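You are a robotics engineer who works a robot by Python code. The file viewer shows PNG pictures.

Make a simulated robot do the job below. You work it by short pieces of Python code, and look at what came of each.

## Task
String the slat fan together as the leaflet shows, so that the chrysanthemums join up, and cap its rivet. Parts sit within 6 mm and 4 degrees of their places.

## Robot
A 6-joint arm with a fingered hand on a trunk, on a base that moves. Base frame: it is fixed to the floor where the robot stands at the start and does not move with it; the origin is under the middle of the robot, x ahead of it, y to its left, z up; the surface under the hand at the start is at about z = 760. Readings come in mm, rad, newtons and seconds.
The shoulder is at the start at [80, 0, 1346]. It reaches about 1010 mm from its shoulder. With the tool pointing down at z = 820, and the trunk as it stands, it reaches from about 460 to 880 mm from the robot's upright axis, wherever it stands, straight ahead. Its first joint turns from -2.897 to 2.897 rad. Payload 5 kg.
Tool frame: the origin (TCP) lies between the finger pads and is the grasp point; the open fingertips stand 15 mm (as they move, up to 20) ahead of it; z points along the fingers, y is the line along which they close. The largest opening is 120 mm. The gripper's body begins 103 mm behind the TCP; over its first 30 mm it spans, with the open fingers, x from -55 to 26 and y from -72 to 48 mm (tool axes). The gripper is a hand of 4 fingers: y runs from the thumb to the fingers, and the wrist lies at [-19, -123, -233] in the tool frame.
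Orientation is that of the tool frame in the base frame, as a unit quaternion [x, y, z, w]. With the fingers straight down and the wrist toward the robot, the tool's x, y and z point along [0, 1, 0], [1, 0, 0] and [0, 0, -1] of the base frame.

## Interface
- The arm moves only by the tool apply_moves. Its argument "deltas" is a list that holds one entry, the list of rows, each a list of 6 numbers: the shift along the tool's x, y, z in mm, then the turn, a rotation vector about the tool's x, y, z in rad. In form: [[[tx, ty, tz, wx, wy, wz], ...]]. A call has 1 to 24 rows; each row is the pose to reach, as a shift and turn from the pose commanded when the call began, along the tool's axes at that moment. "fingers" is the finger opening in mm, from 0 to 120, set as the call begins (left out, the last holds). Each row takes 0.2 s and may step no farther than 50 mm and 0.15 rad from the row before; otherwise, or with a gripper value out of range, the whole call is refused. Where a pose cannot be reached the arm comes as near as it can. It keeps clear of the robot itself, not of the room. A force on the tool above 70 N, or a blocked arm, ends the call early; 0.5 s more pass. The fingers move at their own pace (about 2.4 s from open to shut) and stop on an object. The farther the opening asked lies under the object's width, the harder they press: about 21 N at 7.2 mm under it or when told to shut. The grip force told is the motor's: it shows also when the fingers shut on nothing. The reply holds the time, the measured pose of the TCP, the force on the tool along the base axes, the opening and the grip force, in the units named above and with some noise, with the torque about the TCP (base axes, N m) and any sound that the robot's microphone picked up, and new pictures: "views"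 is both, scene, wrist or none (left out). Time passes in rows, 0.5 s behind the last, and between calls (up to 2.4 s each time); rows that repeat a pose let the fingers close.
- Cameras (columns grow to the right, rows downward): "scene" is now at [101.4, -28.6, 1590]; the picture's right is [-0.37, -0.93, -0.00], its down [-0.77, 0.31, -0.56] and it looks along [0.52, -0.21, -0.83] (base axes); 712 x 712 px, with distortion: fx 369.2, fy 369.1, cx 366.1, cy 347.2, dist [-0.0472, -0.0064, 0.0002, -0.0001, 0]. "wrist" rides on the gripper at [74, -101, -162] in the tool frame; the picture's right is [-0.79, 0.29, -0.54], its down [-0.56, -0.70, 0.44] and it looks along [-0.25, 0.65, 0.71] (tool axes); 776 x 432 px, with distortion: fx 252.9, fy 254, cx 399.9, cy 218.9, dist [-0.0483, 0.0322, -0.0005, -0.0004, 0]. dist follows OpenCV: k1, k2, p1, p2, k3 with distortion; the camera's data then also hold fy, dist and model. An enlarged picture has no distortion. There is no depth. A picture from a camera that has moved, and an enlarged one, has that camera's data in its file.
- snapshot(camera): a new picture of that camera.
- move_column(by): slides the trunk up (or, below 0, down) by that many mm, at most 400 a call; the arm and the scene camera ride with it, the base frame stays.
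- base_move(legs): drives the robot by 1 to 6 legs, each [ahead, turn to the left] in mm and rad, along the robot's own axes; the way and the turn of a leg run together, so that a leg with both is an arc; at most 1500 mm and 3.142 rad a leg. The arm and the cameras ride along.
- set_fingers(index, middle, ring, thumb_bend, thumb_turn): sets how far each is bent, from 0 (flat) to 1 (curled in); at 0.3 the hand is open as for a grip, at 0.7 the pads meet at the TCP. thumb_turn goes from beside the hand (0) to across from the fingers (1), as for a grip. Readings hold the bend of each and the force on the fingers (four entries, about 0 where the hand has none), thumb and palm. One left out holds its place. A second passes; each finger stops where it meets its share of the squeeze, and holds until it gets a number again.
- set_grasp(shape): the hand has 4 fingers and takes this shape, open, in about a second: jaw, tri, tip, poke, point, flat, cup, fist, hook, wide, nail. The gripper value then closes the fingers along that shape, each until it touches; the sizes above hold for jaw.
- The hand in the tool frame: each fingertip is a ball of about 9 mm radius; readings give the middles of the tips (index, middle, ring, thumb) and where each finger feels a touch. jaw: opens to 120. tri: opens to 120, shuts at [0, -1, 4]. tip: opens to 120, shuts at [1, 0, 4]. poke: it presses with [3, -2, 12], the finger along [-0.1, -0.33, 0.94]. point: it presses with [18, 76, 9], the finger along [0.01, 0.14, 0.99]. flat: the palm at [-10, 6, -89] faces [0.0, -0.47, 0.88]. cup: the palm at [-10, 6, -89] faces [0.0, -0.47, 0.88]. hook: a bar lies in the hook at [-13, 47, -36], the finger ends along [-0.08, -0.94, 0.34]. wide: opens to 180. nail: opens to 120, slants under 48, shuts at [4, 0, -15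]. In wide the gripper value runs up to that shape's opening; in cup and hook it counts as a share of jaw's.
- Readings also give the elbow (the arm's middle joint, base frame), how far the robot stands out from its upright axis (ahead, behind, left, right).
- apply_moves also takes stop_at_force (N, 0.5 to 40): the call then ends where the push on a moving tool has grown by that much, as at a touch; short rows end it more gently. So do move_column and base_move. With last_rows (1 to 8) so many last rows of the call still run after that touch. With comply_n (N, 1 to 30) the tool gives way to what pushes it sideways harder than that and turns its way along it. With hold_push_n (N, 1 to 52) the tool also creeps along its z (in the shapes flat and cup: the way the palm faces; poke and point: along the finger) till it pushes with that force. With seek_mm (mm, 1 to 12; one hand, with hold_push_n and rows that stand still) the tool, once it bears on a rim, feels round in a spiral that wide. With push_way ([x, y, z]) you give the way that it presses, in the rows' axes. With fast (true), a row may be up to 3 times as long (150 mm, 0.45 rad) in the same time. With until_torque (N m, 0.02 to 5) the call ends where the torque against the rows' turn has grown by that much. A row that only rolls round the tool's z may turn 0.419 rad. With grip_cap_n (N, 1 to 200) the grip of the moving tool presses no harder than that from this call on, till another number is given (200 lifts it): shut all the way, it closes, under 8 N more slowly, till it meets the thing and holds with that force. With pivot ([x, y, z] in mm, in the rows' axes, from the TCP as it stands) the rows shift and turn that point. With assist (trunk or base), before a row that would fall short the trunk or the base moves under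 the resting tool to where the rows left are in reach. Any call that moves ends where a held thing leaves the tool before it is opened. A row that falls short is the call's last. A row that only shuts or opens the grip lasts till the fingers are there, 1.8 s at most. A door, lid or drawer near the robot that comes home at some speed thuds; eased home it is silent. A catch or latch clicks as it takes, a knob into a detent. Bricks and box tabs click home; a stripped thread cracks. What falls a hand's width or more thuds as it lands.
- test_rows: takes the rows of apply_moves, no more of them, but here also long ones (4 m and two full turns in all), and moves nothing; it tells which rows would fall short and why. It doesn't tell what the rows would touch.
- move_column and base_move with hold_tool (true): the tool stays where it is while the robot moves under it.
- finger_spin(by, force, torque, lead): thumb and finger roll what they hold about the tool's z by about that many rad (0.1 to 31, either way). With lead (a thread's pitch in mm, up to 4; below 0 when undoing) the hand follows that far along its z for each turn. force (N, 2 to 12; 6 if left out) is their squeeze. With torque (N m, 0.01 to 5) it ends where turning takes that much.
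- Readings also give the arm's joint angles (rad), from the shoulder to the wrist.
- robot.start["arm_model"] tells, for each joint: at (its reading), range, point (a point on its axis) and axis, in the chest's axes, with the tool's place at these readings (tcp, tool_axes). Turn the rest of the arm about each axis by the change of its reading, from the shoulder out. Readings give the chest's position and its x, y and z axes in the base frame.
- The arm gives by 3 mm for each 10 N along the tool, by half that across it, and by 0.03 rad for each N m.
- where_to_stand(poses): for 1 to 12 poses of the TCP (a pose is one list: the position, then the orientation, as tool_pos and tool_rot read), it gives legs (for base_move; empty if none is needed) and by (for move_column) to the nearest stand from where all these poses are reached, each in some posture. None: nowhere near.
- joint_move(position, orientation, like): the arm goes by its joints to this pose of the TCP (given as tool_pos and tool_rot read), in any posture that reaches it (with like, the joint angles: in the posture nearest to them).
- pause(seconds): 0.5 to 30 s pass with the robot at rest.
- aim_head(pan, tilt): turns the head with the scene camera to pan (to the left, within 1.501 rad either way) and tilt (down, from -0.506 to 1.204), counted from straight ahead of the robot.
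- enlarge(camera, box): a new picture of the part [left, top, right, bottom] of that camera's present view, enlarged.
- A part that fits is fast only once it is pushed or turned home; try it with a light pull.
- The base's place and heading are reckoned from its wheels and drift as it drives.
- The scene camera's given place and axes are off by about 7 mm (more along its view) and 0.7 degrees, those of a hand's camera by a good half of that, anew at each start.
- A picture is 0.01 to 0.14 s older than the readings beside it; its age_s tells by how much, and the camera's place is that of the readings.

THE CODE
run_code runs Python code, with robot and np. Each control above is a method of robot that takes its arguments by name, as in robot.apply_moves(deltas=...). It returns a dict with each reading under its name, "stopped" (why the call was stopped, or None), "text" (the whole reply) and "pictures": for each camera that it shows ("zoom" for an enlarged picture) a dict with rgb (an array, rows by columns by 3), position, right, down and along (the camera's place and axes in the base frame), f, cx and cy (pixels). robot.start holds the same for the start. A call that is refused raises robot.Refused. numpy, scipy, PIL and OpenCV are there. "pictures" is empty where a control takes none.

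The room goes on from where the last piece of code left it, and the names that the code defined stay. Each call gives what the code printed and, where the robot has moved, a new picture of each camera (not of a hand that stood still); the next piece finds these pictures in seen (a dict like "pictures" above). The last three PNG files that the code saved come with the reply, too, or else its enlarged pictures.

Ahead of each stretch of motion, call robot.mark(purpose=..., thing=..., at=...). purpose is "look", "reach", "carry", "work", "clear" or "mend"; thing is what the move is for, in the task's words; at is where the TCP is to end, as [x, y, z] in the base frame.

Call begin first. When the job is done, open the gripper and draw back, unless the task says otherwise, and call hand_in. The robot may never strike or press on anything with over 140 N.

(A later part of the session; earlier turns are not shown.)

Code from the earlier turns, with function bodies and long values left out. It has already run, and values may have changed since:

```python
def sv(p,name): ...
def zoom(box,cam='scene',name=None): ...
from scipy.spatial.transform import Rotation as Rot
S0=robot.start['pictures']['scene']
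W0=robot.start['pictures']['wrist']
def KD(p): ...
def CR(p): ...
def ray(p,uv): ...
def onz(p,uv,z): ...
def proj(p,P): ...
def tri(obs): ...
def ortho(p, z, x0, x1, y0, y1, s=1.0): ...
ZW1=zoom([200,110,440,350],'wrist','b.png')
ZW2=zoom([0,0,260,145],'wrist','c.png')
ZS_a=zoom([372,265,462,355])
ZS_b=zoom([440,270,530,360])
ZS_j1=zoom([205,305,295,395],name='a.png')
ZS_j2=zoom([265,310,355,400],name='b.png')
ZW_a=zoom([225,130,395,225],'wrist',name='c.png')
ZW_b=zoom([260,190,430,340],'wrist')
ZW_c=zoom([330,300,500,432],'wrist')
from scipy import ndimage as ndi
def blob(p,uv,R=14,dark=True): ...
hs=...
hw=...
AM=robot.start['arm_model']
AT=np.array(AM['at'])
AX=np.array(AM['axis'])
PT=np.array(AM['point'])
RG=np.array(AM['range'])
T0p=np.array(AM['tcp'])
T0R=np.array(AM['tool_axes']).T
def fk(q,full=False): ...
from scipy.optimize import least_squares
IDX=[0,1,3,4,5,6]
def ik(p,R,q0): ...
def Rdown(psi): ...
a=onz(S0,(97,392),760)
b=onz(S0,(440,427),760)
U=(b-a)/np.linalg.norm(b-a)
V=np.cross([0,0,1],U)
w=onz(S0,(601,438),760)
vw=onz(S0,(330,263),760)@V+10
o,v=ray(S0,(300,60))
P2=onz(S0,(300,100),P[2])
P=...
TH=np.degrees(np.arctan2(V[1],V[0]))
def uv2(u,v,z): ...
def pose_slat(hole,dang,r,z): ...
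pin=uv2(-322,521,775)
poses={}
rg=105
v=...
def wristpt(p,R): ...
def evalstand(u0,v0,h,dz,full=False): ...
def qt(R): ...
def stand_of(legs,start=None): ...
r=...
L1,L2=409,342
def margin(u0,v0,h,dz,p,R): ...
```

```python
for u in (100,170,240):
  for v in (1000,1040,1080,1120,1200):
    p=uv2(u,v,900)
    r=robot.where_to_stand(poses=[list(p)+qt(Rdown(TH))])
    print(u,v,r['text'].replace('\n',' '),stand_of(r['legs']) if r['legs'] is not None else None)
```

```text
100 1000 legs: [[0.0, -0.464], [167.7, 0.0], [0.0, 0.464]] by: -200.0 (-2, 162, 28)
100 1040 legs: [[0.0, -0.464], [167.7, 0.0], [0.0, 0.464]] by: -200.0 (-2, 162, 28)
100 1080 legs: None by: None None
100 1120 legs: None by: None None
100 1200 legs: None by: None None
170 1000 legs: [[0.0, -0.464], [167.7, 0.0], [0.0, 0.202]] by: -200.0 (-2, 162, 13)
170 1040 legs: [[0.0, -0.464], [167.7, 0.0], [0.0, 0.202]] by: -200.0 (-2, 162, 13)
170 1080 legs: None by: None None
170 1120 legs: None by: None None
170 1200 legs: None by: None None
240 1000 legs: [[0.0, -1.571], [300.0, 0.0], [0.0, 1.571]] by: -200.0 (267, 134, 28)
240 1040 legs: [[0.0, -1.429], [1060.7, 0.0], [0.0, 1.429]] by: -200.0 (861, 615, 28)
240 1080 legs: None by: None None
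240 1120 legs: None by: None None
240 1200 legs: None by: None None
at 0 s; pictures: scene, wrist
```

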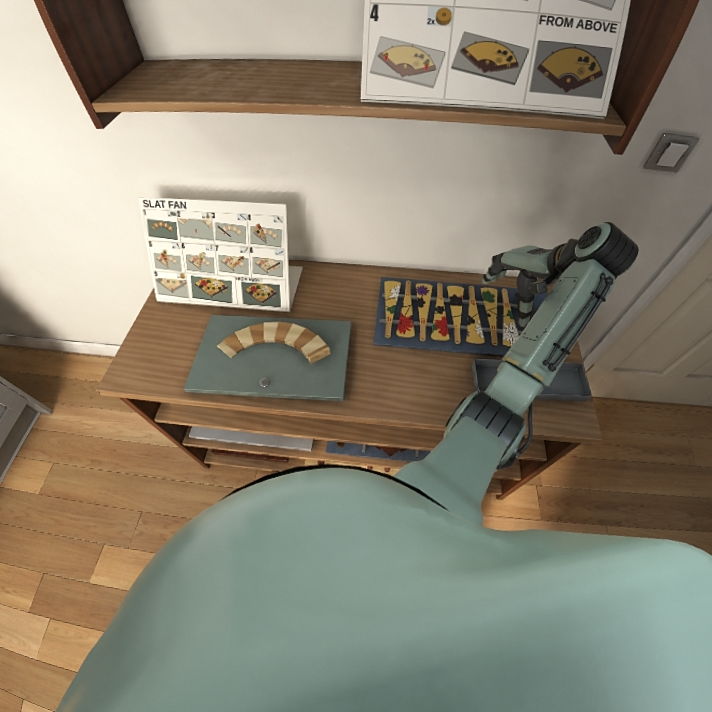

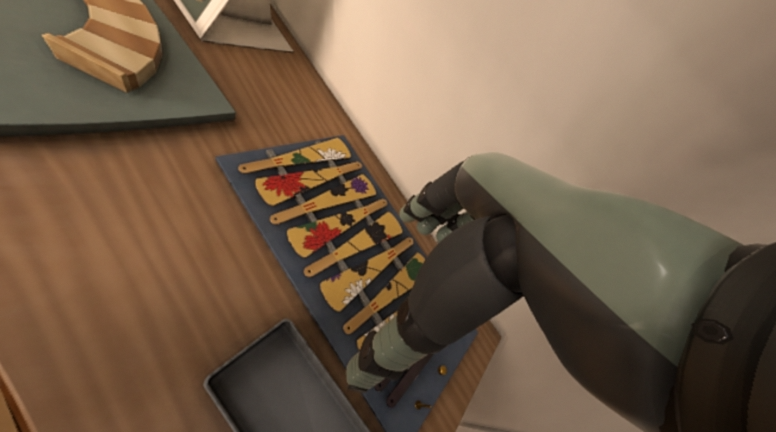

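```python
def stand_f(legs,start=None):
    x,y,h=robot.start['robot x, y, heading'] if start is None else start
    for a,t in legs:
        if abs(t)<1e-6: x+=a*np.cos(h);y+=a*np.sin(h)
        else: x+=a/t*(np.sin(h+t)-np.sin(h));y-=a/t*(np.cos(h+t)-np.cos(h))
        h+=t
    P=np.array([x,y,0]);return np.array([P@U,P@V,np.degrees(h)-TH])
for k,(u,v,d) in {'g0':(397,695,0),'g9':(367,695,0)}.items():
    poses['pick%s'%k]=pose_slat(uv2(u,v,0),TH+d,92,765);poses['pickup%s'%k]=pose_slat(uv2(u,v,0),TH+d,92,800)
poses['place0']=pose_slat(pin,TH+58,92,765);poses['placeup0']=pose_slat(pin,TH+58,92,810)
poses['place1']=pose_slat(pin,TH+47,105,768);poses['placeup1']=pose_slat(pin,TH+47,105,810)
res=[]
for dz in range(-125,26,25):
    for u0 in range(100,220,10):
        m=np.array([margin(u0,138,0,dz,*poses[n]) for n in poses])
        res.append((min(m[:,0].min(),m[:,1].min()*300),dz,u0,m[:,0].min(),m[:,1].min(),m[:,2].min()))
res.sort(reverse=True);print(np.array(res[:6]))
for dz in (-25,-75):
  for n in poses: print(dz,n,np.array(margin(150,138,0,dz,*poses[n])))
tgt=np.array([150,138,0])
s=least_squares(lambda x:stand_f([[0,x[0]],[x[1],x[2]]])-tgt,[-1.5,200,1]);print(s.x)
s2=least_squares(lambda x:stand_f([[0,x[0]],[x[1],0.7],[0,x[2]]])-tgt,[-1.5,200,.3]);print(s2.x)
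p0=np.array(robot.start['tool_pos']);R0=Rot.from_quat(robot.start['tool_rot']).as_matrix()
for f in np.linspace(0,1,5):
    st=stand_f([[0,s.x[0]],[s.x[1]*f,s.x[2]*f]]);print(st,np.array(margin(*st,0,p0,R0)))
```

```text
[[  4.05 -75.   160.     6.76   0.01 876.64]
 [  3.98 -75.   150.     3.98   0.01 874.94]
 [ -0.15 -75.   170.    -0.15   0.     0.  ]
 [ -1.02 -75.   140.    -1.02   0.     0.  ]
 [ -2.8  -50.   160.    -2.8    0.     0.  ]
 [ -5.54 -50.   150.    -5.54   0.     0.  ]]
-25 pick5 [  65.21    0.51 1008.39]
-25 pickup5 [  85.28    0.41 1009.64]
-25 pick2 [  60.2     0.23 1013.4 ]
-25 pickup2 [  80.12    0.12 1014.16]
-25 pick8 [  66.52    0.41 1007.13]
-25 pickup8 [  86.62    0.31 1008.49]
-25 pick3 [ 88.33   0.25 988.06]
-25 pickup3 [109.12   0.15 990.83]
-25 pick1 [  53.09    0.35 1020.98]
-25 pickup1 [  72.8     0.25 1020.93]
-25 pick7 [104.47   0.32 976.02]
-25 pickup7 [125.8    0.22 979.4 ]
-25 pick4 [  23.71    0.37 1061.12]
-25 pickup4 [  42.6     0.24 1054.41]
-25 pick6 [106.62   0.43 974.53]
-25 pickup6 [128.02   0.33 977.97]
-25 pickg0 [-15.76   0.     0.  ]
-25 pickupg0 [-1.65  0.    0.  ]
-25 pickg9 [-1.75  0.    0.  ]
-25 pickupg9 [  12.63    0.3  1101.3 ]
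-25 place0 [-6.4  0.   0. ]
-25 placeup0 [  11.72    0.48 1108.68]
-25 place2 [  34.42    0.65 1047.12]
-25 placeup2 [  54.77    0.53 1044.27]
-25 place5 [137.09   0.75 961.06]
-25 placeup5 [156.21   0.65 965.17]
-25 place7 [202.58   0.8  932.88]
-25 placeup7 [220.59   0.71 936.12]
-25 place9 [248.21   0.76 920.82]
-25 placeup9 [264.21   0.68 922.83]
-25 place1 [   2.14    0.7  1121.61]
-25 placeup1 [  19.15    0.53 1091.81]
-75 pick5 [ 87.35   0.4  960.05]
-75 pickup5 [104.62   0.3  965.86]
-75 pick2 [ 82.18   0.11 964.54]
-75 pickup2 [ 99.31   0.01 970.11]
-75 pick8 [ 88.71   0.3  958.9 ]
-75 pickup8 [106.01   0.21 964.78]
-75 pick3 [111.28   0.14 941.36]
-75 pickup3 [129.21   0.05 947.93]
-75 pick1 [ 74.84   0.24 971.24]
-75 pickup1 [ 91.78   0.14 976.41]
-75 pick7 [128.01   0.21 929.97]
-75 pickup7 [146.44   0.12 936.8 ]
-75 pick4 [  44.55    0.23 1004.26]
-75 pickup4 [  60.75    0.13 1006.48]
-75 pick6 [130.24   0.32 928.54]
-75 pickup6 [148.74   0.23 935.4 ]
-75 pickg0 [   3.98    0.33 1086.87]
-75 pickupg0 [  16.09    0.2  1068.55]
-75 pickg9 [  18.37    0.25 1045.91]
-75 pickupg9 [  30.72    0.15 1041.05]
-75 place0 [  13.59    0.46 1056.54]
-75 placeup0 [  29.1     0.34 1048.68]
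-75 place2 [ 55.16   0.52 994.3 ]
-75 placeup2 [ 72.51   0.42 998.89]
-75 place5 [160.66   0.63 916.53]
-75 placeup5 [177.07   0.54 923.41]
-75 place7 [228.52   0.66 888.08]
-75 placeup7 [244.1    0.57 893.33]
-75 place9 [276.01   0.61 874.94]
-75 placeup9 [289.94   0.53 878.46]
-75 place1 [  22.16    0.51 1039.95]
-75 placeup1 [  36.7     0.4  1036.84]
[ -2.09 231.02   1.61]
[ -1.64 211.15   0.45]
[  0.9   -5.4  -92.24] [ 112.18    0.47 1086.03]
[ 57.51   3.87 -69.18] [ 166.83    0.38 1048.02]
[105.97  34.57 -46.12] [ 229.68    0.28 1014.36]
[138.53  81.79 -23.06] [291.93   0.18 988.25]
[150. 138.  -0.] [341.21   0.09 971.57]
at 0 s; pictures: none, as the robot has not moved
```

```python
s=least_squares(lambda x:stand_f([[30,x[0]],[x[1],0],[30,x[2]]])-tgt,[-1.3,150,.8]);print(s.x)
legs=[[30,float(s.x[0])],[float(s.x[1]),0],[30,float(s.x[2])]]
robot.mark(purpose='reach',thing='rivet',at=[float(x) for x in p0])
r=robot.base_move(legs=legs,hold_tool=True);print(r['text'])
LAST=r
```

```text
[ -1.44 158.19   0.96]
time: 21.4
tool_pos: [486.2, -523.8, 993.4]
tool_rot: [0.709, 0.705, -0.002, 0.0]
wrist_force: [0.2, -0.4, 0.0]
wrist_torque: [0.01, 0.02, 0.01]
gripper_width: 119.7
gripper_force: 0.0
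shape: jaw
bend: [0.3, 0.3, 0.3, 0.3, 0.97]
finger forces: [0.0, 0.0, 0.1, 0.0, 0.0, 0.0]
fingertips: [[7.5, 67.6, 3.8], [-14.5, 69.1, 5.0], [-36.3, 69.1, 0.3], [0.4, -68.6, 2.4]]
joint angles: [0.108, 0.309, 0.0, 2.224, 0.52, -2.012, -0.499]
elbow: [215.4, -372.5, 970.1]
trunk travel left (down, up): [-625.0, 215.0]
robot x, y, heading: [51.0, -194.4, -0.752]
stands out: [635.0, 296.0, 338.0, 338.0]
chest position: [52.5, -194.9, 1346.7]
chest axes: [[0.7328, -0.6804, 0.0], [0.6804, 0.7328, 0.0], [0.0, -0.0001, 1.0]]
head pan, tilt: [-0.377, 0.976]
cut short: leg 3
at 21 s; pictures: scene, wrist
```

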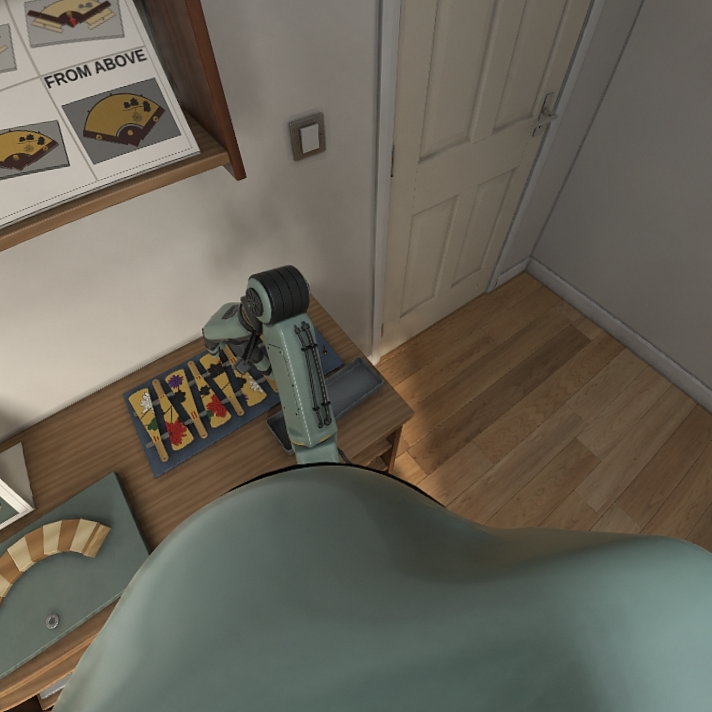

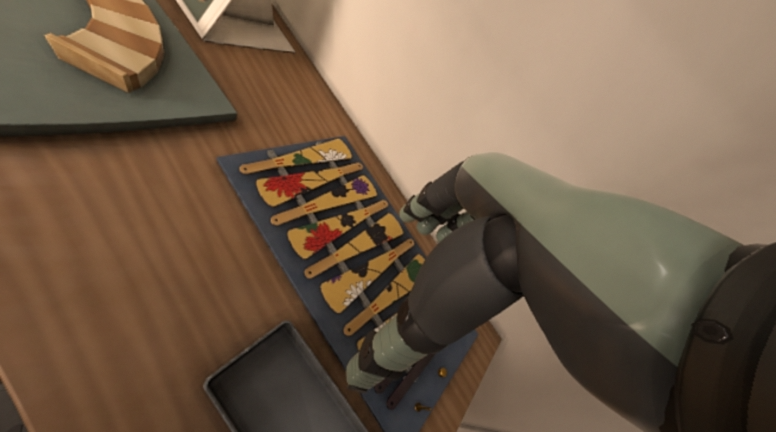

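```python
def state(r):
    return np.array(r['tool_pos'],float),Rot.from_quat(r['tool_rot']).as_matrix()
S1=seen['scene'];W1=seen['wrist']
Z1r=zoom([280,305,370,395],name='a.png')
Z1m=zoom([120,350,250,480],name='b.png')
Z1j=zoom([0,510,130,640],name='c.png')
Z1m2=zoom([185,330,295,440])
Z1w=zoom([370,350,470,425],'wrist')
print({k:v for k,v in S1.items() if k!='rgb'})
st=stand_f([],LAST['robot x, y, heading']);print(st)
for dz in (-50,-75,-100):
  print(dz,{n:np.round(margin(*st,dz,*poses[n])[:2],2).tolist() for n in ['pickg0','pickg9','place0','place1','place2','pick2','pickup2','pickup3','pick4','pickup4']})
```

```text
{'position': array([ 107.1, -284.5, 1589.5]), 'right': array([-0.9 , -0.43,  0.  ]), 'down': array([-0.36,  0.75, -0.56]), 'along': array([ 0.24, -0.51, -0.83]), 'f': 369.2, 'cx': 366.1, 'cy': 347.2, 'fy': 369.1, 'dist': array([-0.05, -0.01,  0.  , -0.  ,  0.  ]), 'model': 'radial', 'age_s': 0.047}
[148.81 135.09 -15.55]
-50 {'pickg0': [-0.46, 0.0], 'pickg9': [13.02, 0.33], 'place0': [-13.39, 0.0], 'place1': [-4.53, 0.0], 'place2': [28.66, 0.65], 'pick2': [59.16, 0.18], 'pickup2': [77.38, 0.08], 'pickup3': [109.25, 0.1], 'pick4': [36.02, 0.31], 'pickup4': [53.63, 0.19]}
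-75 {'pickg0': [9.13, 0.3], 'pickg9': [22.78, 0.24], 'place0': [-3.97, 0.0], 'place1': [4.91, 0.62], 'place2': [38.43, 0.58], 'pick2': [69.59, 0.12], 'pickup2': [86.4, 0.03], 'pickup3': [118.72, 0.05], 'pick4': [46.11, 0.24], 'pickup4': [62.34, 0.14]}
-100 {'pickg0': [17.99, 0.22], 'pickg9': [31.81, 0.17], 'place0': [4.74, 0.5], 'place1': [13.61, 0.53], 'place2': [47.45, 0.52], 'pick2': [79.25, 0.07], 'pickup2': [94.58, -0.02], 'pickup3': [127.33, 0.0], 'pick4': [55.44, 0.18], 'pickup4': [70.24, 0.09]}
at 21 s; pictures: a.png, b.png, c.png
```

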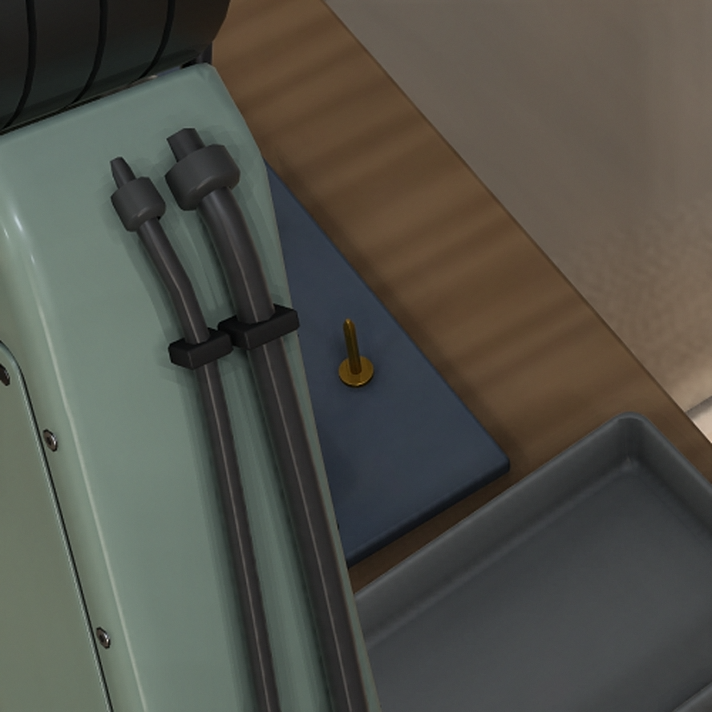

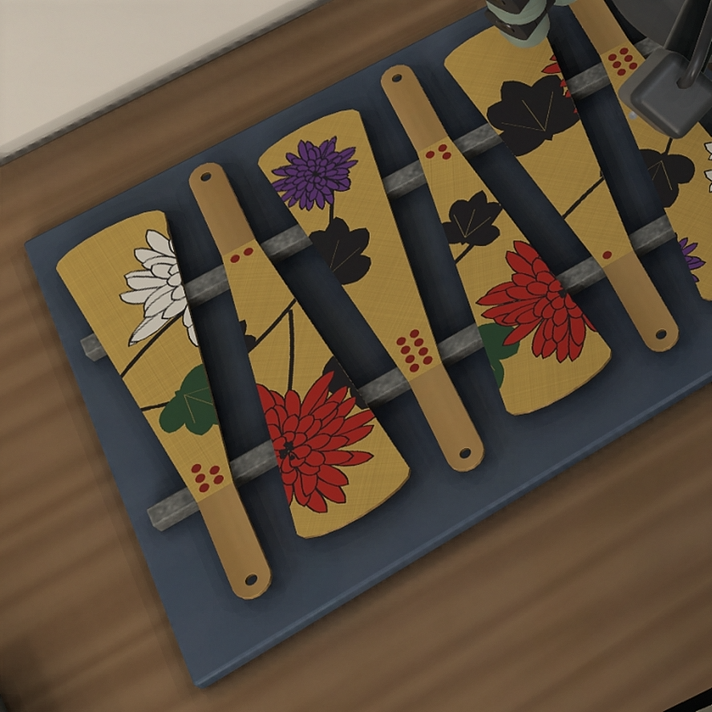

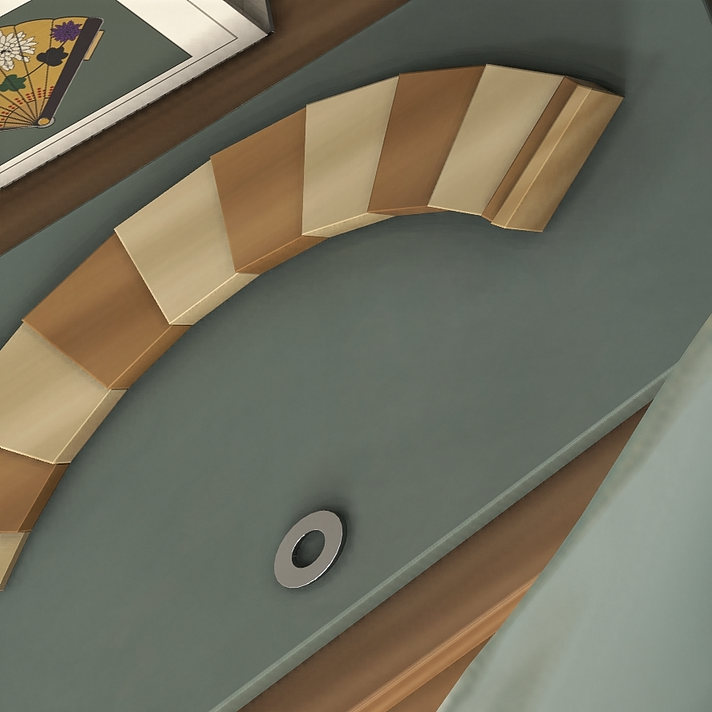

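```python
robot.mark(purpose='look',thing='board and slats',at=[float(x) for x in LAST['tool_pos']])
r=robot.aim_head(pan=0.62,tilt=0.97);print(r['text']);LAST=r
for i in range(4):
    q=robot.snapshot(camera='wrist');p=q['pictures']['wrist'];print(p['position'],np.array(p['along'])*1000,q.get('tool_pos'),q.get('time'))
print(q.keys())
```

```text
time: 23.1
tool_pos: [486.1, -523.9, 993.3]
tool_rot: [0.709, 0.705, -0.002, 0.0]
wrist_force: [0.4, -0.3, 0.0]
wrist_torque: [-0.01, 0.0, -0.01]
gripper_width: 119.7
gripper_force: 0.0
shape: jaw
bend: [0.3, 0.3, 0.3, 0.3, 0.97]
finger forces: [0.0, 0.0, 0.1, 0.0, 0.1, 0.0]
fingertips: [[7.5, 67.6, 3.8], [-14.5, 69.1, 5.0], [-36.3, 69.1, 0.3], [0.4, -68.6, 2.4]]
joint angles: [0.108, 0.309, 0.0, 2.224, 0.52, -2.012, -0.499]
elbow: [215.4, -372.5, 970.1]
trunk travel left (down, up): [-625.0, 215.0]
robot x, y, heading: [51.0, -194.4, -0.752]
stands out: [635.0, 296.0, 338.0, 338.0]
chest position: [52.5, -194.9, 1346.7]
chest axes: [[0.7326, -0.6806, 0.0], [0.6806, 0.7326, 0.0], [0.0, 0.0, 1.0]]
head pan, tilt: [0.618, 0.97]
[ 385.2 -447.9 1153.8] [ 649.4 -260.6 -714.4] None None
[ 385.2 -447.9 1153.8] [ 649.4 -260.6 -714.4] None None
[ 385.2 -447.9 1153.8] [ 649.4 -260.6 -714.4] None None
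[ 385.2 -447.9 1153.8] [ 649.4 -260.6 -714.4] None None
dict_keys(['stopped', 'text', 'taken', 'pictures'])
at 23 s; pictures: scene, wrist
```

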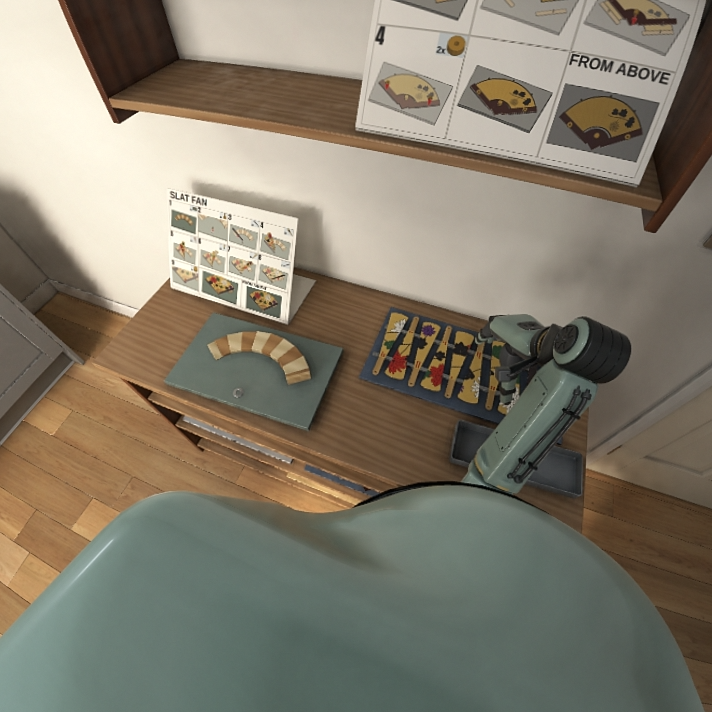

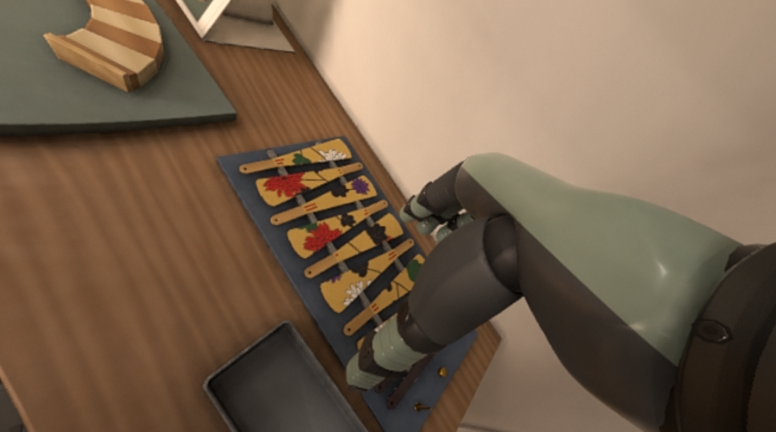

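```python
S2=seen['scene'];W2=seen['wrist']
Z2m=zoom([352,300,472,420],name='a.png')
Z2m2=zoom([425,315,535,425],name='b.png')
Z2j=zoom([198,305,318,425],name='c.png')
Z2b=zoom([155,270,350,465])
Z2w1=zoom([225,130,395,225],'wrist');Z2w2=zoom([265,195,435,345],'wrist');Z2w3=zoom([370,350,470,425],'wrist');Z2w4=zoom([30,0,245,125],'wrist')
```

```text
at 23 s; pictures: a.png, b.png, c.png
```

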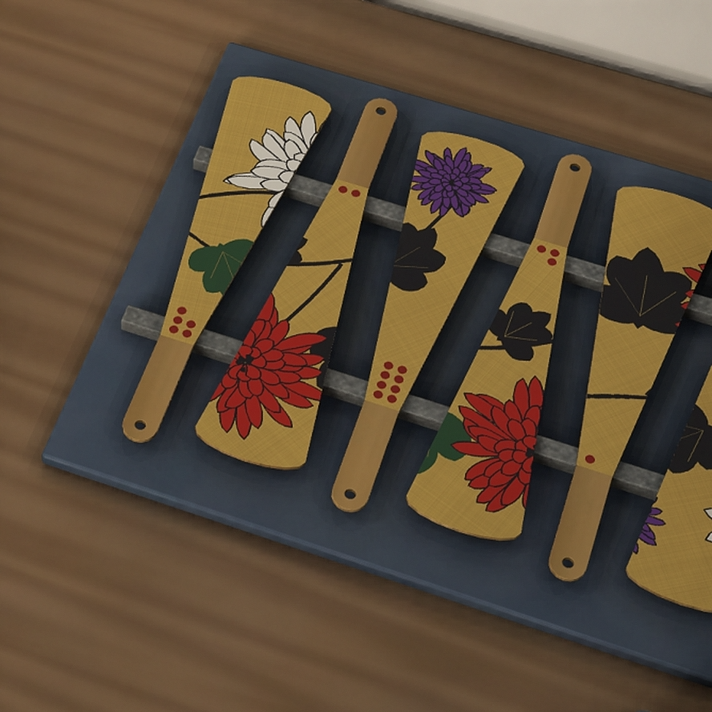

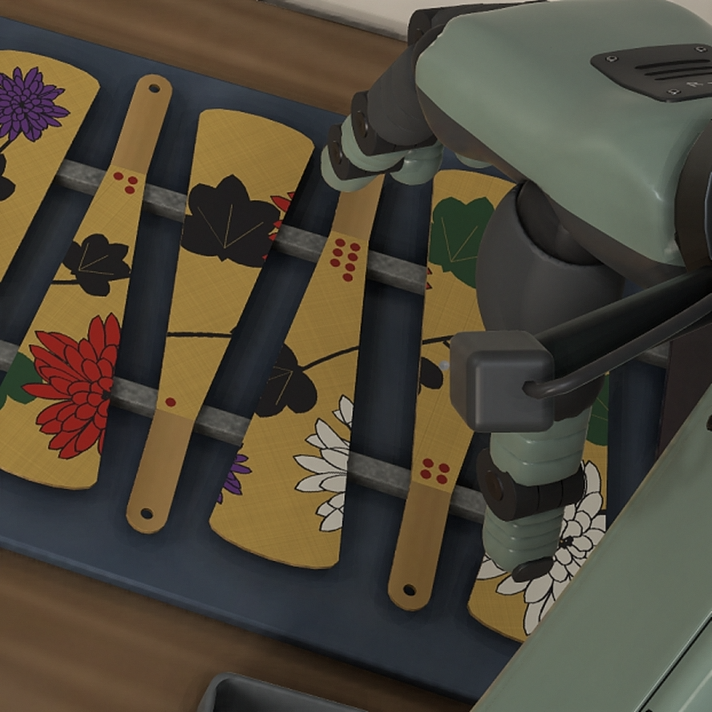

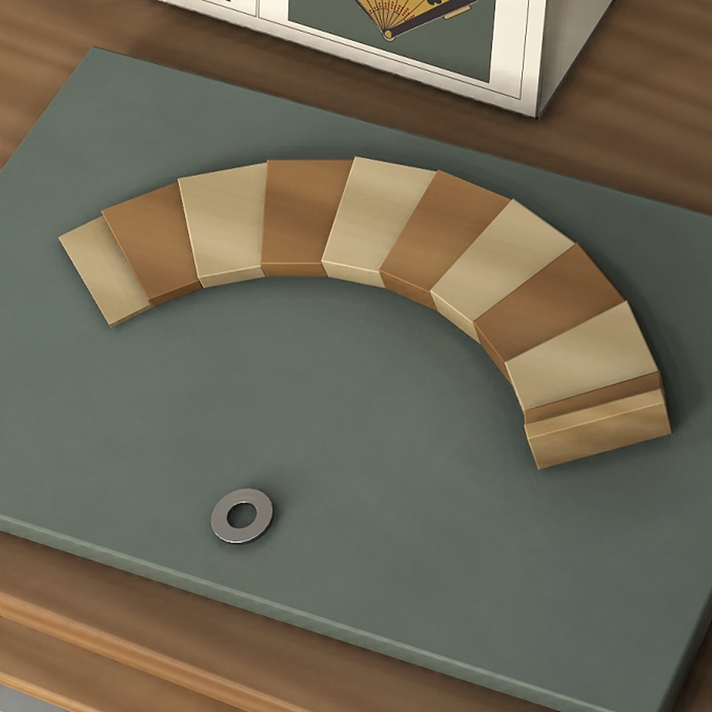

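```python
def camkind(p): return 'w' if p['rgb'].shape[1]==776 else 's'
CAL={'s':np.zeros(6),'w':np.zeros(6)}   # translation (cam axes, mm), rotation (rad)
STAND={0:np.zeros(3),1:np.zeros(3)}
def corr(p,cal=None,stand=None):
    cal=CAL if cal is None else cal; stand=STAND if stand is None else stand
    c=cal[camkind(p)];R=CR(p).T
    pos=np.array(p['position'])+R@c[:3];R=R@Rot.from_rotvec(c[3:]).as_matrix()
    s=stand[p.get('stand',1)]
    if np.any(s):
        Rz=Rot.from_rotvec([0,0,s[2]]).as_matrix();pos=Rz@pos+np.array([s[0],s[1],0]);R=Rz@R
    q=dict(p);q.update(position=pos,right=R[:,0],down=R[:,1],along=R[:,2]);return q
for p in (S0,W0,ZS_a,ZS_b,ZS_j1,ZS_j2,ZW_a,ZW_b,ZW_c,ZW1,ZW2): p['stand']=0
def reddots(p):
    g=p['rgb'].astype(float);m=(g[...,1]<0.45*g[...,0])&(g[...,0]>60)
    lab,n=ndi.label(m);out=[]
    for i,sl in enumerate(ndi.find_objects(lab)):
        mm=lab[sl]==i+1;a=mm.sum()
        if a<10 or a>3000: continue
        rad=int(max(2,np.sqrt(a)/5))+1
        y0,y1,x0,x1=sl[0].start-rad-2,sl[0].stop+rad+2,sl[1].start-rad-2,sl[1].stop+rad+2
        if y0<0 or x0<0 or y1>g.shape[0] or x1>g.shape[1]: continue
        big=lab[y0:y1,x0:x1]==i+1;ring=ndi.binary_dilation(big,iterations=rad)&~ndi.binary_dilation(big,iterations=max(1,rad-1))
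        c=g[y0:y1,x0:x1][ring]
        if np.mean((c[:,1]>0.52*c[:,0])&(c[:,0]>80))<0.85: continue
        ys,xs=np.nonzero(big);out.append([xs.mean()+x0,ys.mean()+y0,a])
    return np.array(out).reshape(-1,3)
OBS=[] # (pic,uv,name,sigma)
def add(p,name,uv,s=1.0): OBS.append((p,np.array(uv,float),name,s))
for k in hs: add(hs[k][0],'h%d'%k,blob(*hs[k])[0])
for k,(p,uv) in hw.items(): add(p,'h%d'%k,blob(p,uv,7)[0])
for p,d in [(Z1m,{5:(251,580),2:(206,177),8:(465,453),3:(397,78),1:(661,334)}),(Z2m,{5:(140,425),2:(381,111),8:(350,494),3:(574,167),1:(568,562)}),(Z2m2,{3:(154,88),1:(147,513),4:(410,590)})]:
    for k,uv in d.items(): add(p,'h%d'%k,blob(p,uv)[0])
for k,uv in {5:(91,177),2:(612,164),8:(236,406),3:(727,331)}.items():
    add(ZW_a,'h%d'%k,blob(ZW_a,uv)[0])
    uv2_=proj(Z2w1,onz(ZW_a,uv,775))[0];add(Z2w1,'h%d'%k,blob(Z2w1,uv2_)[0])
# jig corners (outer top-left corners o_k, inner i_k)
for n,uv in {'o0':(97,324),'i0':(208,414),'o1':(146,279),'o2':(237,217),'i2':(311,333),'o3':(350,170),'i3':(389,297),'o4':(467,141),'i4':(470,275),'o5':(583,134),'i5':(551,270),'o6':(694,149),'i6':(629,280),'ring':(472,604.3),'bA':(54,81)}.items(): add(ZS_j1,n,uv,1.5)
for n,uv in {'o5':(109,92),'o6':(222,107),'i6':(155,239),'o7':(325,142),'i7':(226,264),'o8':(417,196),'i8':(287,303),'sto':(514,303),'sti':(355,383),'sbi':(365,429),'sbo':(519,348),'bB':(681,91)}.items(): add(ZS_j2,n,uv,1.5)
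for n,uv in {'o3':(23,320),'i3':(108,388),'o4':(115,231),'i4':(170,323),'o5':(210,157),'i5':(236,272),'o6':(306,104),'i6':(302,235),'o7':(399,74),'i7':(367,212),'o8':(486,64),'i8':(428,206),'sto':(592,88),'sti':(503,227),'sbi':(543,232),'sbo':(623,96),'ring':(308.5,549)}.items(): add(Z1j,n,uv,1.5)
for n,uv in {'o0':(58,237),'i0':(109,323),'o1':(101,211),'o2':(178,179),'i2':(198,277),'o3':(267,160),'i3':(261,264),'o4':(355,156),'i4':(322,261),'o5':(438,170),'i5':(379,271),'o6':(513,199),'i6':(430,292),'o7':(576,242),'i7':(473,322),'o8':(626,301),'i8':(504,363),'sto':(664,401),'sti':(527,438),'sbi':(538,469),'sbo':(671,433),'ring':(241.5,515.3),'bA':(93,46)}.items(): add(Z2j,n,uv,1.5)
for n,uv in {'sto':(336,227),'sti':(162,138),'sbi':(186,194),'sbo':(348,273),'bB':(653,323),'o8':(422,174),'i8':(248,109),'o7':(443,130),'i7':(270,80),'o6':(439,81),'i6':(273,45)}.items(): add(ZW2,n,uv,1.5)
add(Z1r,'rivtip',(348,320.5),1.5);add(ZW_c,'rivtip',(441,353.5),1.5)
add(Z1r,'rivhead',(356,370.5),1.5);add(ZW_c,'rivhead',(401,347),1.5)
PTS={}
def group(n):
    return 'slat' if n[0] in 'hd' and n[1].isdigit() else None
def solveBA(verbose=True,posesig=0.0):
    global CAL,STAND,PTS,ZS
    names=sorted({o[2] for o in OBS});cnt={n:len({tuple(o[0]['position']) for o in OBS if o[2]==n}) for n in names}
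    names=[n for n in names if cnt[n]>1 or group(n)];ix={n:i for i,n in enumerate(names)}
    obs=[o for o in OBS if o[2] in ix]
    X0=[]
    for n in names:
        if n in PTS: X0.append(PTS[n])
        else:
            o=[o for o in obs if o[2]==n];X0.append(onz(corr(o[-1][0]),o[-1][1],778))
    pics={};
    for o in obs: pics.setdefault(id(o[0]),[]).append(o)
    pk=[(l[0][0],np.array([ix[o[2]] for o in l]),np.array([o[1] for o in l]),np.array([o[3] for o in l])) for l in pics.values()]
    gs=np.array([i for i,n in enumerate(names) if group(n)])
    sk=[k for k in STAND if k!=1]
    def unpack(x):
        cal={'s':x[0:6]*[1,1,1,1e-3,1e-3,1e-3],'w':x[6:12]*[1,1,1,1e-3,1e-3,1e-3]};st={1:np.zeros(3)}
        for j,k in enumerate(sk): st[k]=x[13+3*j:16+3*j]*[1,1,1e-3]
        return cal,st,x[12],x[13+3*len(sk):].reshape(-1,3)
    def f(x):
        cal,st,zs,X=unpack(x);res=[]
        for p,ii,uv,sg in pk: res.append(((proj(corr(p,cal,st),X[ii])-uv)/sg[:,None]).ravel())
        res+= [x[0:3]/[4,4,6],x[3:6]/8,x[6:9]/[2.3,2.3,3.5],x[9:12]/4.5,(X[gs,2]-zs)/0.1]
        for j,k in enumerate(sk): res.append(x[13+3*j:16+3*j]/[5,5,10])
        return np.concatenate(res)
    x0=np.r_[CAL['s']*[1,1,1,1e3,1e3,1e3],CAL['w']*[1,1,1,1e3,1e3,1e3],778,np.concatenate([STAND[k]*[1,1,1e3] for k in sk]),np.ravel(X0)]
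    s=least_squares(f,x0,loss='soft_l1',f_scale=2,max_nfev=40)
    CAL,STAND,ZS,X=unpack(s.x);PTS.update({n:X[i] for n,i in ix.items()})
    cov=np.linalg.pinv(s.jac.T@s.jac);sd=np.sqrt(np.diag(cov))
    if verbose:
        print('s',s.x[:6],sd[:6]);print('w',s.x[6:12],sd[6:12]);print('zs',ZS,sd[12],'stand',s.x[13:13+3*len(sk)])
        for p,ii,uv,sg in pk:
            e=proj(corr(p),X[ii])-uv;j=np.abs(e).max(1).argmax()
            print(camkind(p),int(p['f']),len(ii),'rms %.2f'%np.sqrt((e**2).mean()),names[ii[j]],e[j],end=' | ')
        print()
    return dict(zip(names,sd[13+3*len(sk):].reshape(-1,3)))
sd=solveBA()
for n in PTS: print(n,PTS[n],sd[n])
```

```text
s [  0.36  -2.79 -10.32   4.24  22.09  28.71] [1.18 3.3  4.97 1.25 1.56 1.64]
w [ 10.69  20.38  21.44 -21.83  21.34  21.49] [3.47 3.15 4.79 3.37 3.49 1.7 ]
zs 738.8516365947711 6.29111721971584 stand [ 5.3   8.87 -9.96]
s 2905 4 rms 0.65 h3 [0.88 0.76] | s 2860 4 rms 0.16 h1 [ 0.29 -0.18] | w 453 7 rms 0.43 h8 [0.81 0.15] | s 1915 5 rms 0.39 h1 [0.62 0.47] | s 2178 5 rms 0.57 h2 [-0.95 -0.3 ] | s 2344 3 rms 0.31 h3 [-0.49 -0.45] | w 1134 4 rms 1.08 h8 [ 1.6  -0.59] | w 1134 4 rms 2.26 h2 [4.08 2.05] | s 2870 15 rms 0.39 i2 [-0.49 -0.95] | s 2908 12 rms 0.44 sti [-0.82  0.46] | s 1495 17 rms 0.56 o4 [-1.23 -1.72] | s 2153 23 rms 0.52 i2 [0.4  1.47] | w 727 11 rms 0.73 o8 [-1.05  1.31] | s 2912 2 rms 0.63 rivhead [-0.17 -1.07] | w 815 2 rms 0.89 rivhead [-1.51  0.32] | 
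bA [938.13 115.05 738.6 ] [3.94 2.12 7.25]
bB [ 739.59 -259.87  740.82] [1.6  1.36 6.29]
h1 [ 549.04 -510.76  738.85] [1.33 1.07 6.29]
h2 [ 812.12 -491.17  738.85] [1.77 1.48 6.29]
h3 [ 761.01 -578.08  738.85] [1.73 1.44 6.29]
h4 [ 498.45 -605.12  738.85] [1.41 1.14 6.29]
h5 [ 649.74 -337.23  738.85] [1.37 1.11 6.29]
h6 [ 656.4  -755.6   738.85] [1.92 1.58 6.29]
h7 [ 710.13 -664.95  738.85] [1.84 1.53 6.29]
h8 [ 598.76 -424.    738.85] [1.33 1.09 6.29]
i0 [758.15  94.2  743.04] [2.84 1.7  6.99]
i2 [774.13  52.2  747.67] [3.   1.65 7.06]
i3 [775.94  22.44 750.15] [2.17 1.57 6.43]
i4 [771.59  -6.89 752.15] [2.16 1.52 6.45]
i5 [759.6  -34.25 754.68] [2.14 1.47 6.47]
i6 [742.22 -58.47 756.93] [1.33 1.37 6.14]
i7 [719.7  -78.12 759.37] [1.31 1.33 6.15]
i8 [693.53 -92.14 761.61] [1.23 1.28 6.14]
o0 [814.41 122.46 741.47] [3.14 1.88 7.05]
o1 [824.21 101.55 744.97] [3.2  1.85 7.06]
o2 [836.21  64.59 747.53] [3.29 1.79 7.08]
o3 [839.65  21.1  748.67] [2.43 1.69 6.47]
o4 [831.43 -22.41 752.68] [2.53 1.62 6.55]
o5 [815.29 -63.01 754.63] [2.12 1.52 6.4 ]
o6 [790.9  -98.75 755.75] [1.47 1.45 6.18]
o7 [ 757.87 -127.84  758.48] [1.42 1.38 6.18]
o8 [ 718.36 -149.36  762.18] [1.33 1.3  6.18]
ring [644.66  29.55 742.91] [1.71 1.33 6.37]
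rivhead [ 436.62 -761.06  739.23] [2.03 2.75 7.66]
rivtip [ 436.57 -761.05  770.25] [1.98 2.67 7.43]
sbi [ 647.75 -101.73  739.89] [1.14 1.19 6.14]
sbo [ 656.75 -162.71  740.48] [1.19 1.18 6.18]
sti [ 648.09 -101.85  768.6 ] [1.13 1.19 6.13]
sto [ 656.75 -163.16  768.29] [1.18 1.18 6.16]
at 23 s; pictures: none, as the robot has not moved
```

```python
CAL={'s':np.zeros(6),'w':np.zeros(6)};STAND={0:np.zeros(3),1:np.zeros(3)};PTS={}
def tag(p):
    for n,q in globals().items():
        if q is p and n[0] in 'ZSW': return n
for n in ['h5','h2','h8','h3','h1','h4','ring','o8','i8','o4','sto']:
    print(n)
    for o in OBS:
        if o[2]==n: print('   ',tag(o[0]),o[1],onz(o[0],o[1],775 if n[0] in 'hr' else 795))
print({k:v for k,v in Z2m.items() if k!='rgb'})
print({k:v for k,v in Z2w1.items() if k!='rgb'})
```

```text
h5
    ZS_a [123.79 557.66] [ 627.96 -300.95  775.  ]
    ZW1 [250.72 105.89] [ 629.22 -307.86  775.  ]
    Z1m [250.68 579.52] [ 624.03 -314.81  775.  ]
    Z2m [139.64 424.9 ] [ 625.05 -311.91  775.  ]
    ZW_a [ 90.65 177.09] [ 629.09 -308.23  775.  ]
    Z2w1 [ 79.67 156.33] [ 631.14 -305.85  775.  ]
h2
    ZS_a [286.56 139.39] [ 786.85 -438.33  775.  ]
    ZW1 [459.33 100.67] [ 790.64 -448.69  775.  ]
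    Z1m [205.5 176.5] [ 782.04 -454.8   775.  ]
    Z2m [380.44 110.7 ] [ 782.76 -451.58  775.  ]
    ZW_a [612.   164.05] [ 790.29 -449.05  775.  ]
    Z2w1 [597.98 147.91] [ 790.12 -445.36  775.  ]
h8
    ZS_a [398.71 582.17] [ 583.51 -384.73  775.  ]
    ZW1 [308.89 197.58] [ 583.89 -393.08  775.  ]
    Z1m [464.96 452.93] [ 578.4  -398.51  775.  ]
    Z2m [349.65 493.94] [ 579.76 -395.53  775.  ]
    ZW_a [235.81 406.53] [ 583.66 -393.39  775.  ]
    Z2w1 [226.18 385.34] [ 585.69 -391.15  775.  ]
h3
    ZS_a [535.08 158.85] [ 742.56 -522.3   775.  ]
    ZW1 [504.83 167.83] [ 744.91 -533.74  775.  ]
    Z1m [396.55  77.98] [ 736.37 -538.24  775.  ]
    Z2m [574.36 167.05] [ 737.59 -535.04  775.  ]
    Z2m2 [153.79  88.24] [ 737.51 -534.92  775.  ]
    ZW_a [726.38 331.54] [ 745.05 -534.22  775.  ]
    Z2w1 [711.63 316.58] [ 743.94 -530.32  775.  ]
h1
    ZS_b [137.68 563.26] [ 540.15 -468.61  775.  ]
    ZW1 [370.25 291.75] [ 539.87 -478.21  775.  ]
    Z1m [660.53 334.11] [ 534.56 -482.04  775.  ]
    Z2m [567.2  562.51] [ 536.09 -478.98  775.  ]
    Z2m2 [146.25 513.31] [ 536.25 -479.01  775.  ]
h4
    ZS_b [431.37 579.44] [ 496.62 -559.73  775.  ]
    ZW1 [441.3 393.9] [ 495.54 -570.62  775.  ]
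    Z2m2 [408.81 589.81] [ 491.77 -569.58  775.  ]
ring
    ZS_j1 [472.  604.3] [610.28  44.76 775.  ]
    Z1j [308.5 549. ] [609.82  34.06 775.  ]
    Z2j [241.5 515.3] [610.65  35.59 775.  ]
o8
    ZS_j2 [417. 196.] [ 685.93 -121.37  795.  ]
    Z1j [486.  64.] [ 684.45 -134.28  795.  ]
    Z2j [626. 301.] [ 684.72 -131.95  795.  ]
    ZW2 [422. 174.] [ 690.86 -121.84  795.  ]
i8
    ZS_j2 [287. 303.] [660.08 -68.51 795.  ]
    Z1j [428. 206.] [658.66 -80.86 795.  ]
    Z2j [504. 363.] [659.48 -78.54 795.  ]
    ZW2 [248. 109.] [662.93 -68.38 795.  ]
o4
    ZS_j1 [467. 141.] [780.13   3.18 795.  ]
    Z1j [115. 231.] [779.12 -12.5  795.  ]
    Z2j [355. 156.] [781.18 -10.64 795.  ]
sto
    ZS_j2 [514. 303.] [ 632.5  -137.98  795.  ]
    Z1j [592.  88.] [ 629.9  -148.73  795.  ]
    Z2j [664. 401.] [ 631.42 -146.29  795.  ]
    ZW2 [336. 227.] [ 634.57 -133.49  795.  ]
{'position': array([ 150.3, -224.9, 1590.7]), 'right': array([-0.13, -0.99,  0.  ]), 'down': array([-0.82,  0.11, -0.56]), 'along': array([ 0.56, -0.07, -0.83]), 'f': 2178.1, 'cx': 83.2, 'cy': 279.6, 'age_s': 0.043}
{'position': array([ 385.2, -447.9, 1153.8]), 'right': array([ 0.28, -0.79,  0.55]), 'down': array([-0.71, -0.56, -0.44]), 'along': array([ 0.65, -0.26, -0.71]), 'f': 1134.5, 'cx': 797.9, 'cy': 405.6, 'age_s': 0.021}
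at 23 s; pictures: none, as the robot has not moved
```

```python
print(LAST['tool_rot'],LAST['tool_pos'])
from scipy.spatial.transform import Slerp
from scipy.interpolate import PchipInterpolator
def yaw_of(R): return np.degrees(np.arctan2(R[1,1],R[0,1]))
def rows_for(path,start=None):
    p0,R0=state(LAST) if start is None else start
    return [[float(x) for x in np.r_[R0.T@(p-p0),Rot.from_matrix(R0.T@R).as_rotvec()]] for p,R in path]
def ease(n):
    t=np.arange(1,n+1)/n
    if n<3: return t
    v=np.minimum(1,np.minimum(np.arange(1,n+1)/2.0,np.arange(n,0,-1)/2.5));return np.cumsum(v)/v.sum()
def line(p1,R1,step=45,rstep=0.14,start=None,n=None):
    p0,R0=state(LAST) if start is None else start
    w=Rot.from_matrix(R0.T@R1).as_rotvec();D=np.linalg.norm(p1-p0);A=np.linalg.norm(w)
    if n is None:
        n=1
        while True:
            m=np.diff(np.r_[0,ease(n)]).max()
            if m*D<=step and m*A<=rstep: break
            n+=1
    return [(p0+t*(p1-p0),R0@Rot.from_rotvec(t*w).as_matrix()) for t in ease(n)]
KEYS=['time','tool_pos','wrist_force','wrist_torque','gripper_width','gripper_force','finger forces','joint angles']
def brief(r):
    print({k:(np.round(r[k],2).tolist() if k in r else None) for k in KEYS},'yaw %.2f'%yaw_of(state(r)[1]),'z-axis',np.round(state(r)[1][:,2]*1000,1),'chest z',r['chest position'][2],'stopped',r['stopped'])
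    extra=[l for l in r['text'].split('\n') if l.split(':')[0] not in robot.start]
    if extra: print(extra)
def run(path,start=None,**kw):
    global LAST
    rows=rows_for(path,start);r=robot.apply_moves(deltas=[rows],**kw);LAST=r;brief(r);return r
def test(path,start=None):
    print(robot.test_rows(deltas=[rows_for(path,start)])['text'])
def mark(pu,th,at): robot.mark(purpose=pu,thing=th,at=[float(x) for x in at])
tp=np.array([440,-738,935.]);path=line(tp,Rdown(0));test(path)
mark('reach','rivet',tp)
r=run(path,fingers=40)
```

```text
[0.709, 0.705, -0.002, 0.0] [486.1, -523.9, 993.3]
every row is in reach
fingertips at the last pose, as now bent (base frame): [[509.0, -730.0, 931.0], [510.0, -752.0, 930.0], [510.0, -774.0, 935.0], [372.0, -738.0, 933.0]]
{'time': 25.1, 'tool_pos': [440.3, -738.5, 934.7], 'wrist_force': [-0.1, -0.5, 0.6], 'wrist_torque': [0.03, -0.01, -0.04], 'gripper_width': 37.8, 'gripper_force': 0.0, 'finger forces': [0.0, 0.0, 0.0, 0.1, 0.1, 0.1], 'joint angles': [0.44, 0.54, 0.0, 1.6, 0.61, -1.82, -0.93]} yaw -0.00 z-axis [   -1.4    -1.4 -1000. ] chest z 1346.7 stopped None
["joints allow a turn about the tool's z of: [2.269, -0.524]"]
at 25 s; pictures: scene, wrist
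```

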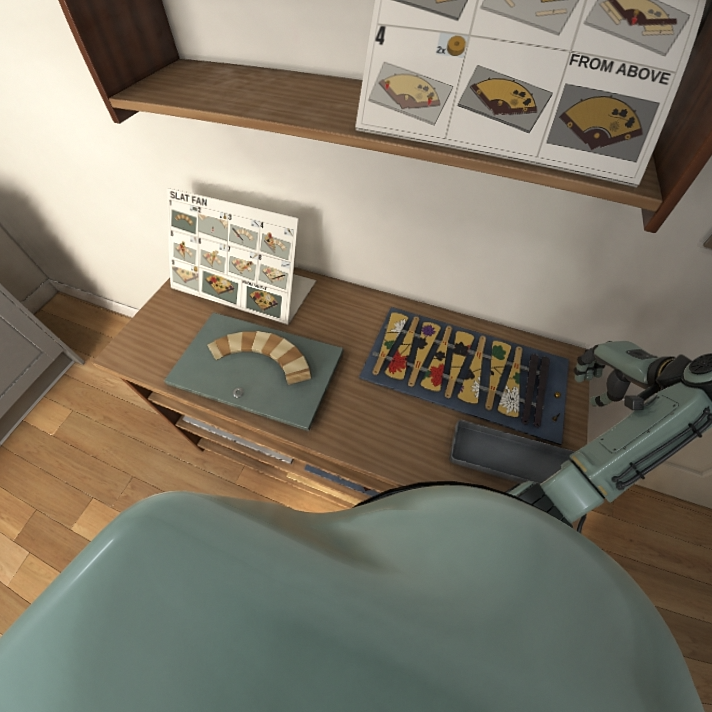

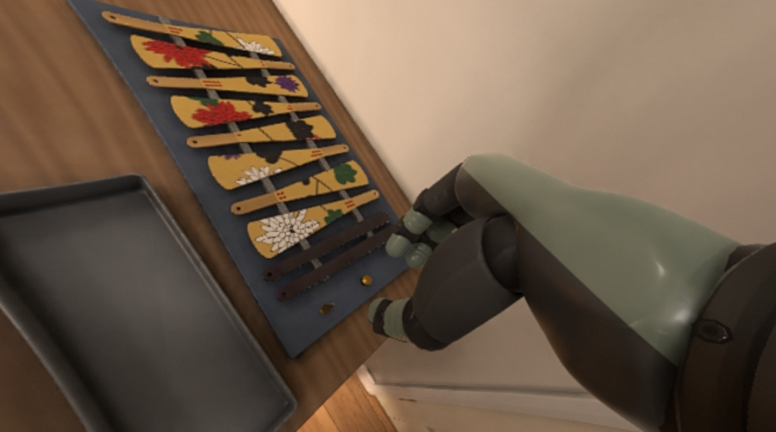

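```python
S3=seen['scene'];W3=seen['wrist']
Z3s=zoom([468,335,588,455],name='a.png')
Z3w1=zoom([240,200,420,330],'wrist',name='b.png')
Z3w2=zoom([90,0,350,146],'wrist',name='c.png')
Z3w3=zoom([170,110,400,240],'wrist')
Z3w4=zoom([290,262,390,322],'wrist')
```

```text
at 25 s; pictures: a.png, b.png, c.png
```

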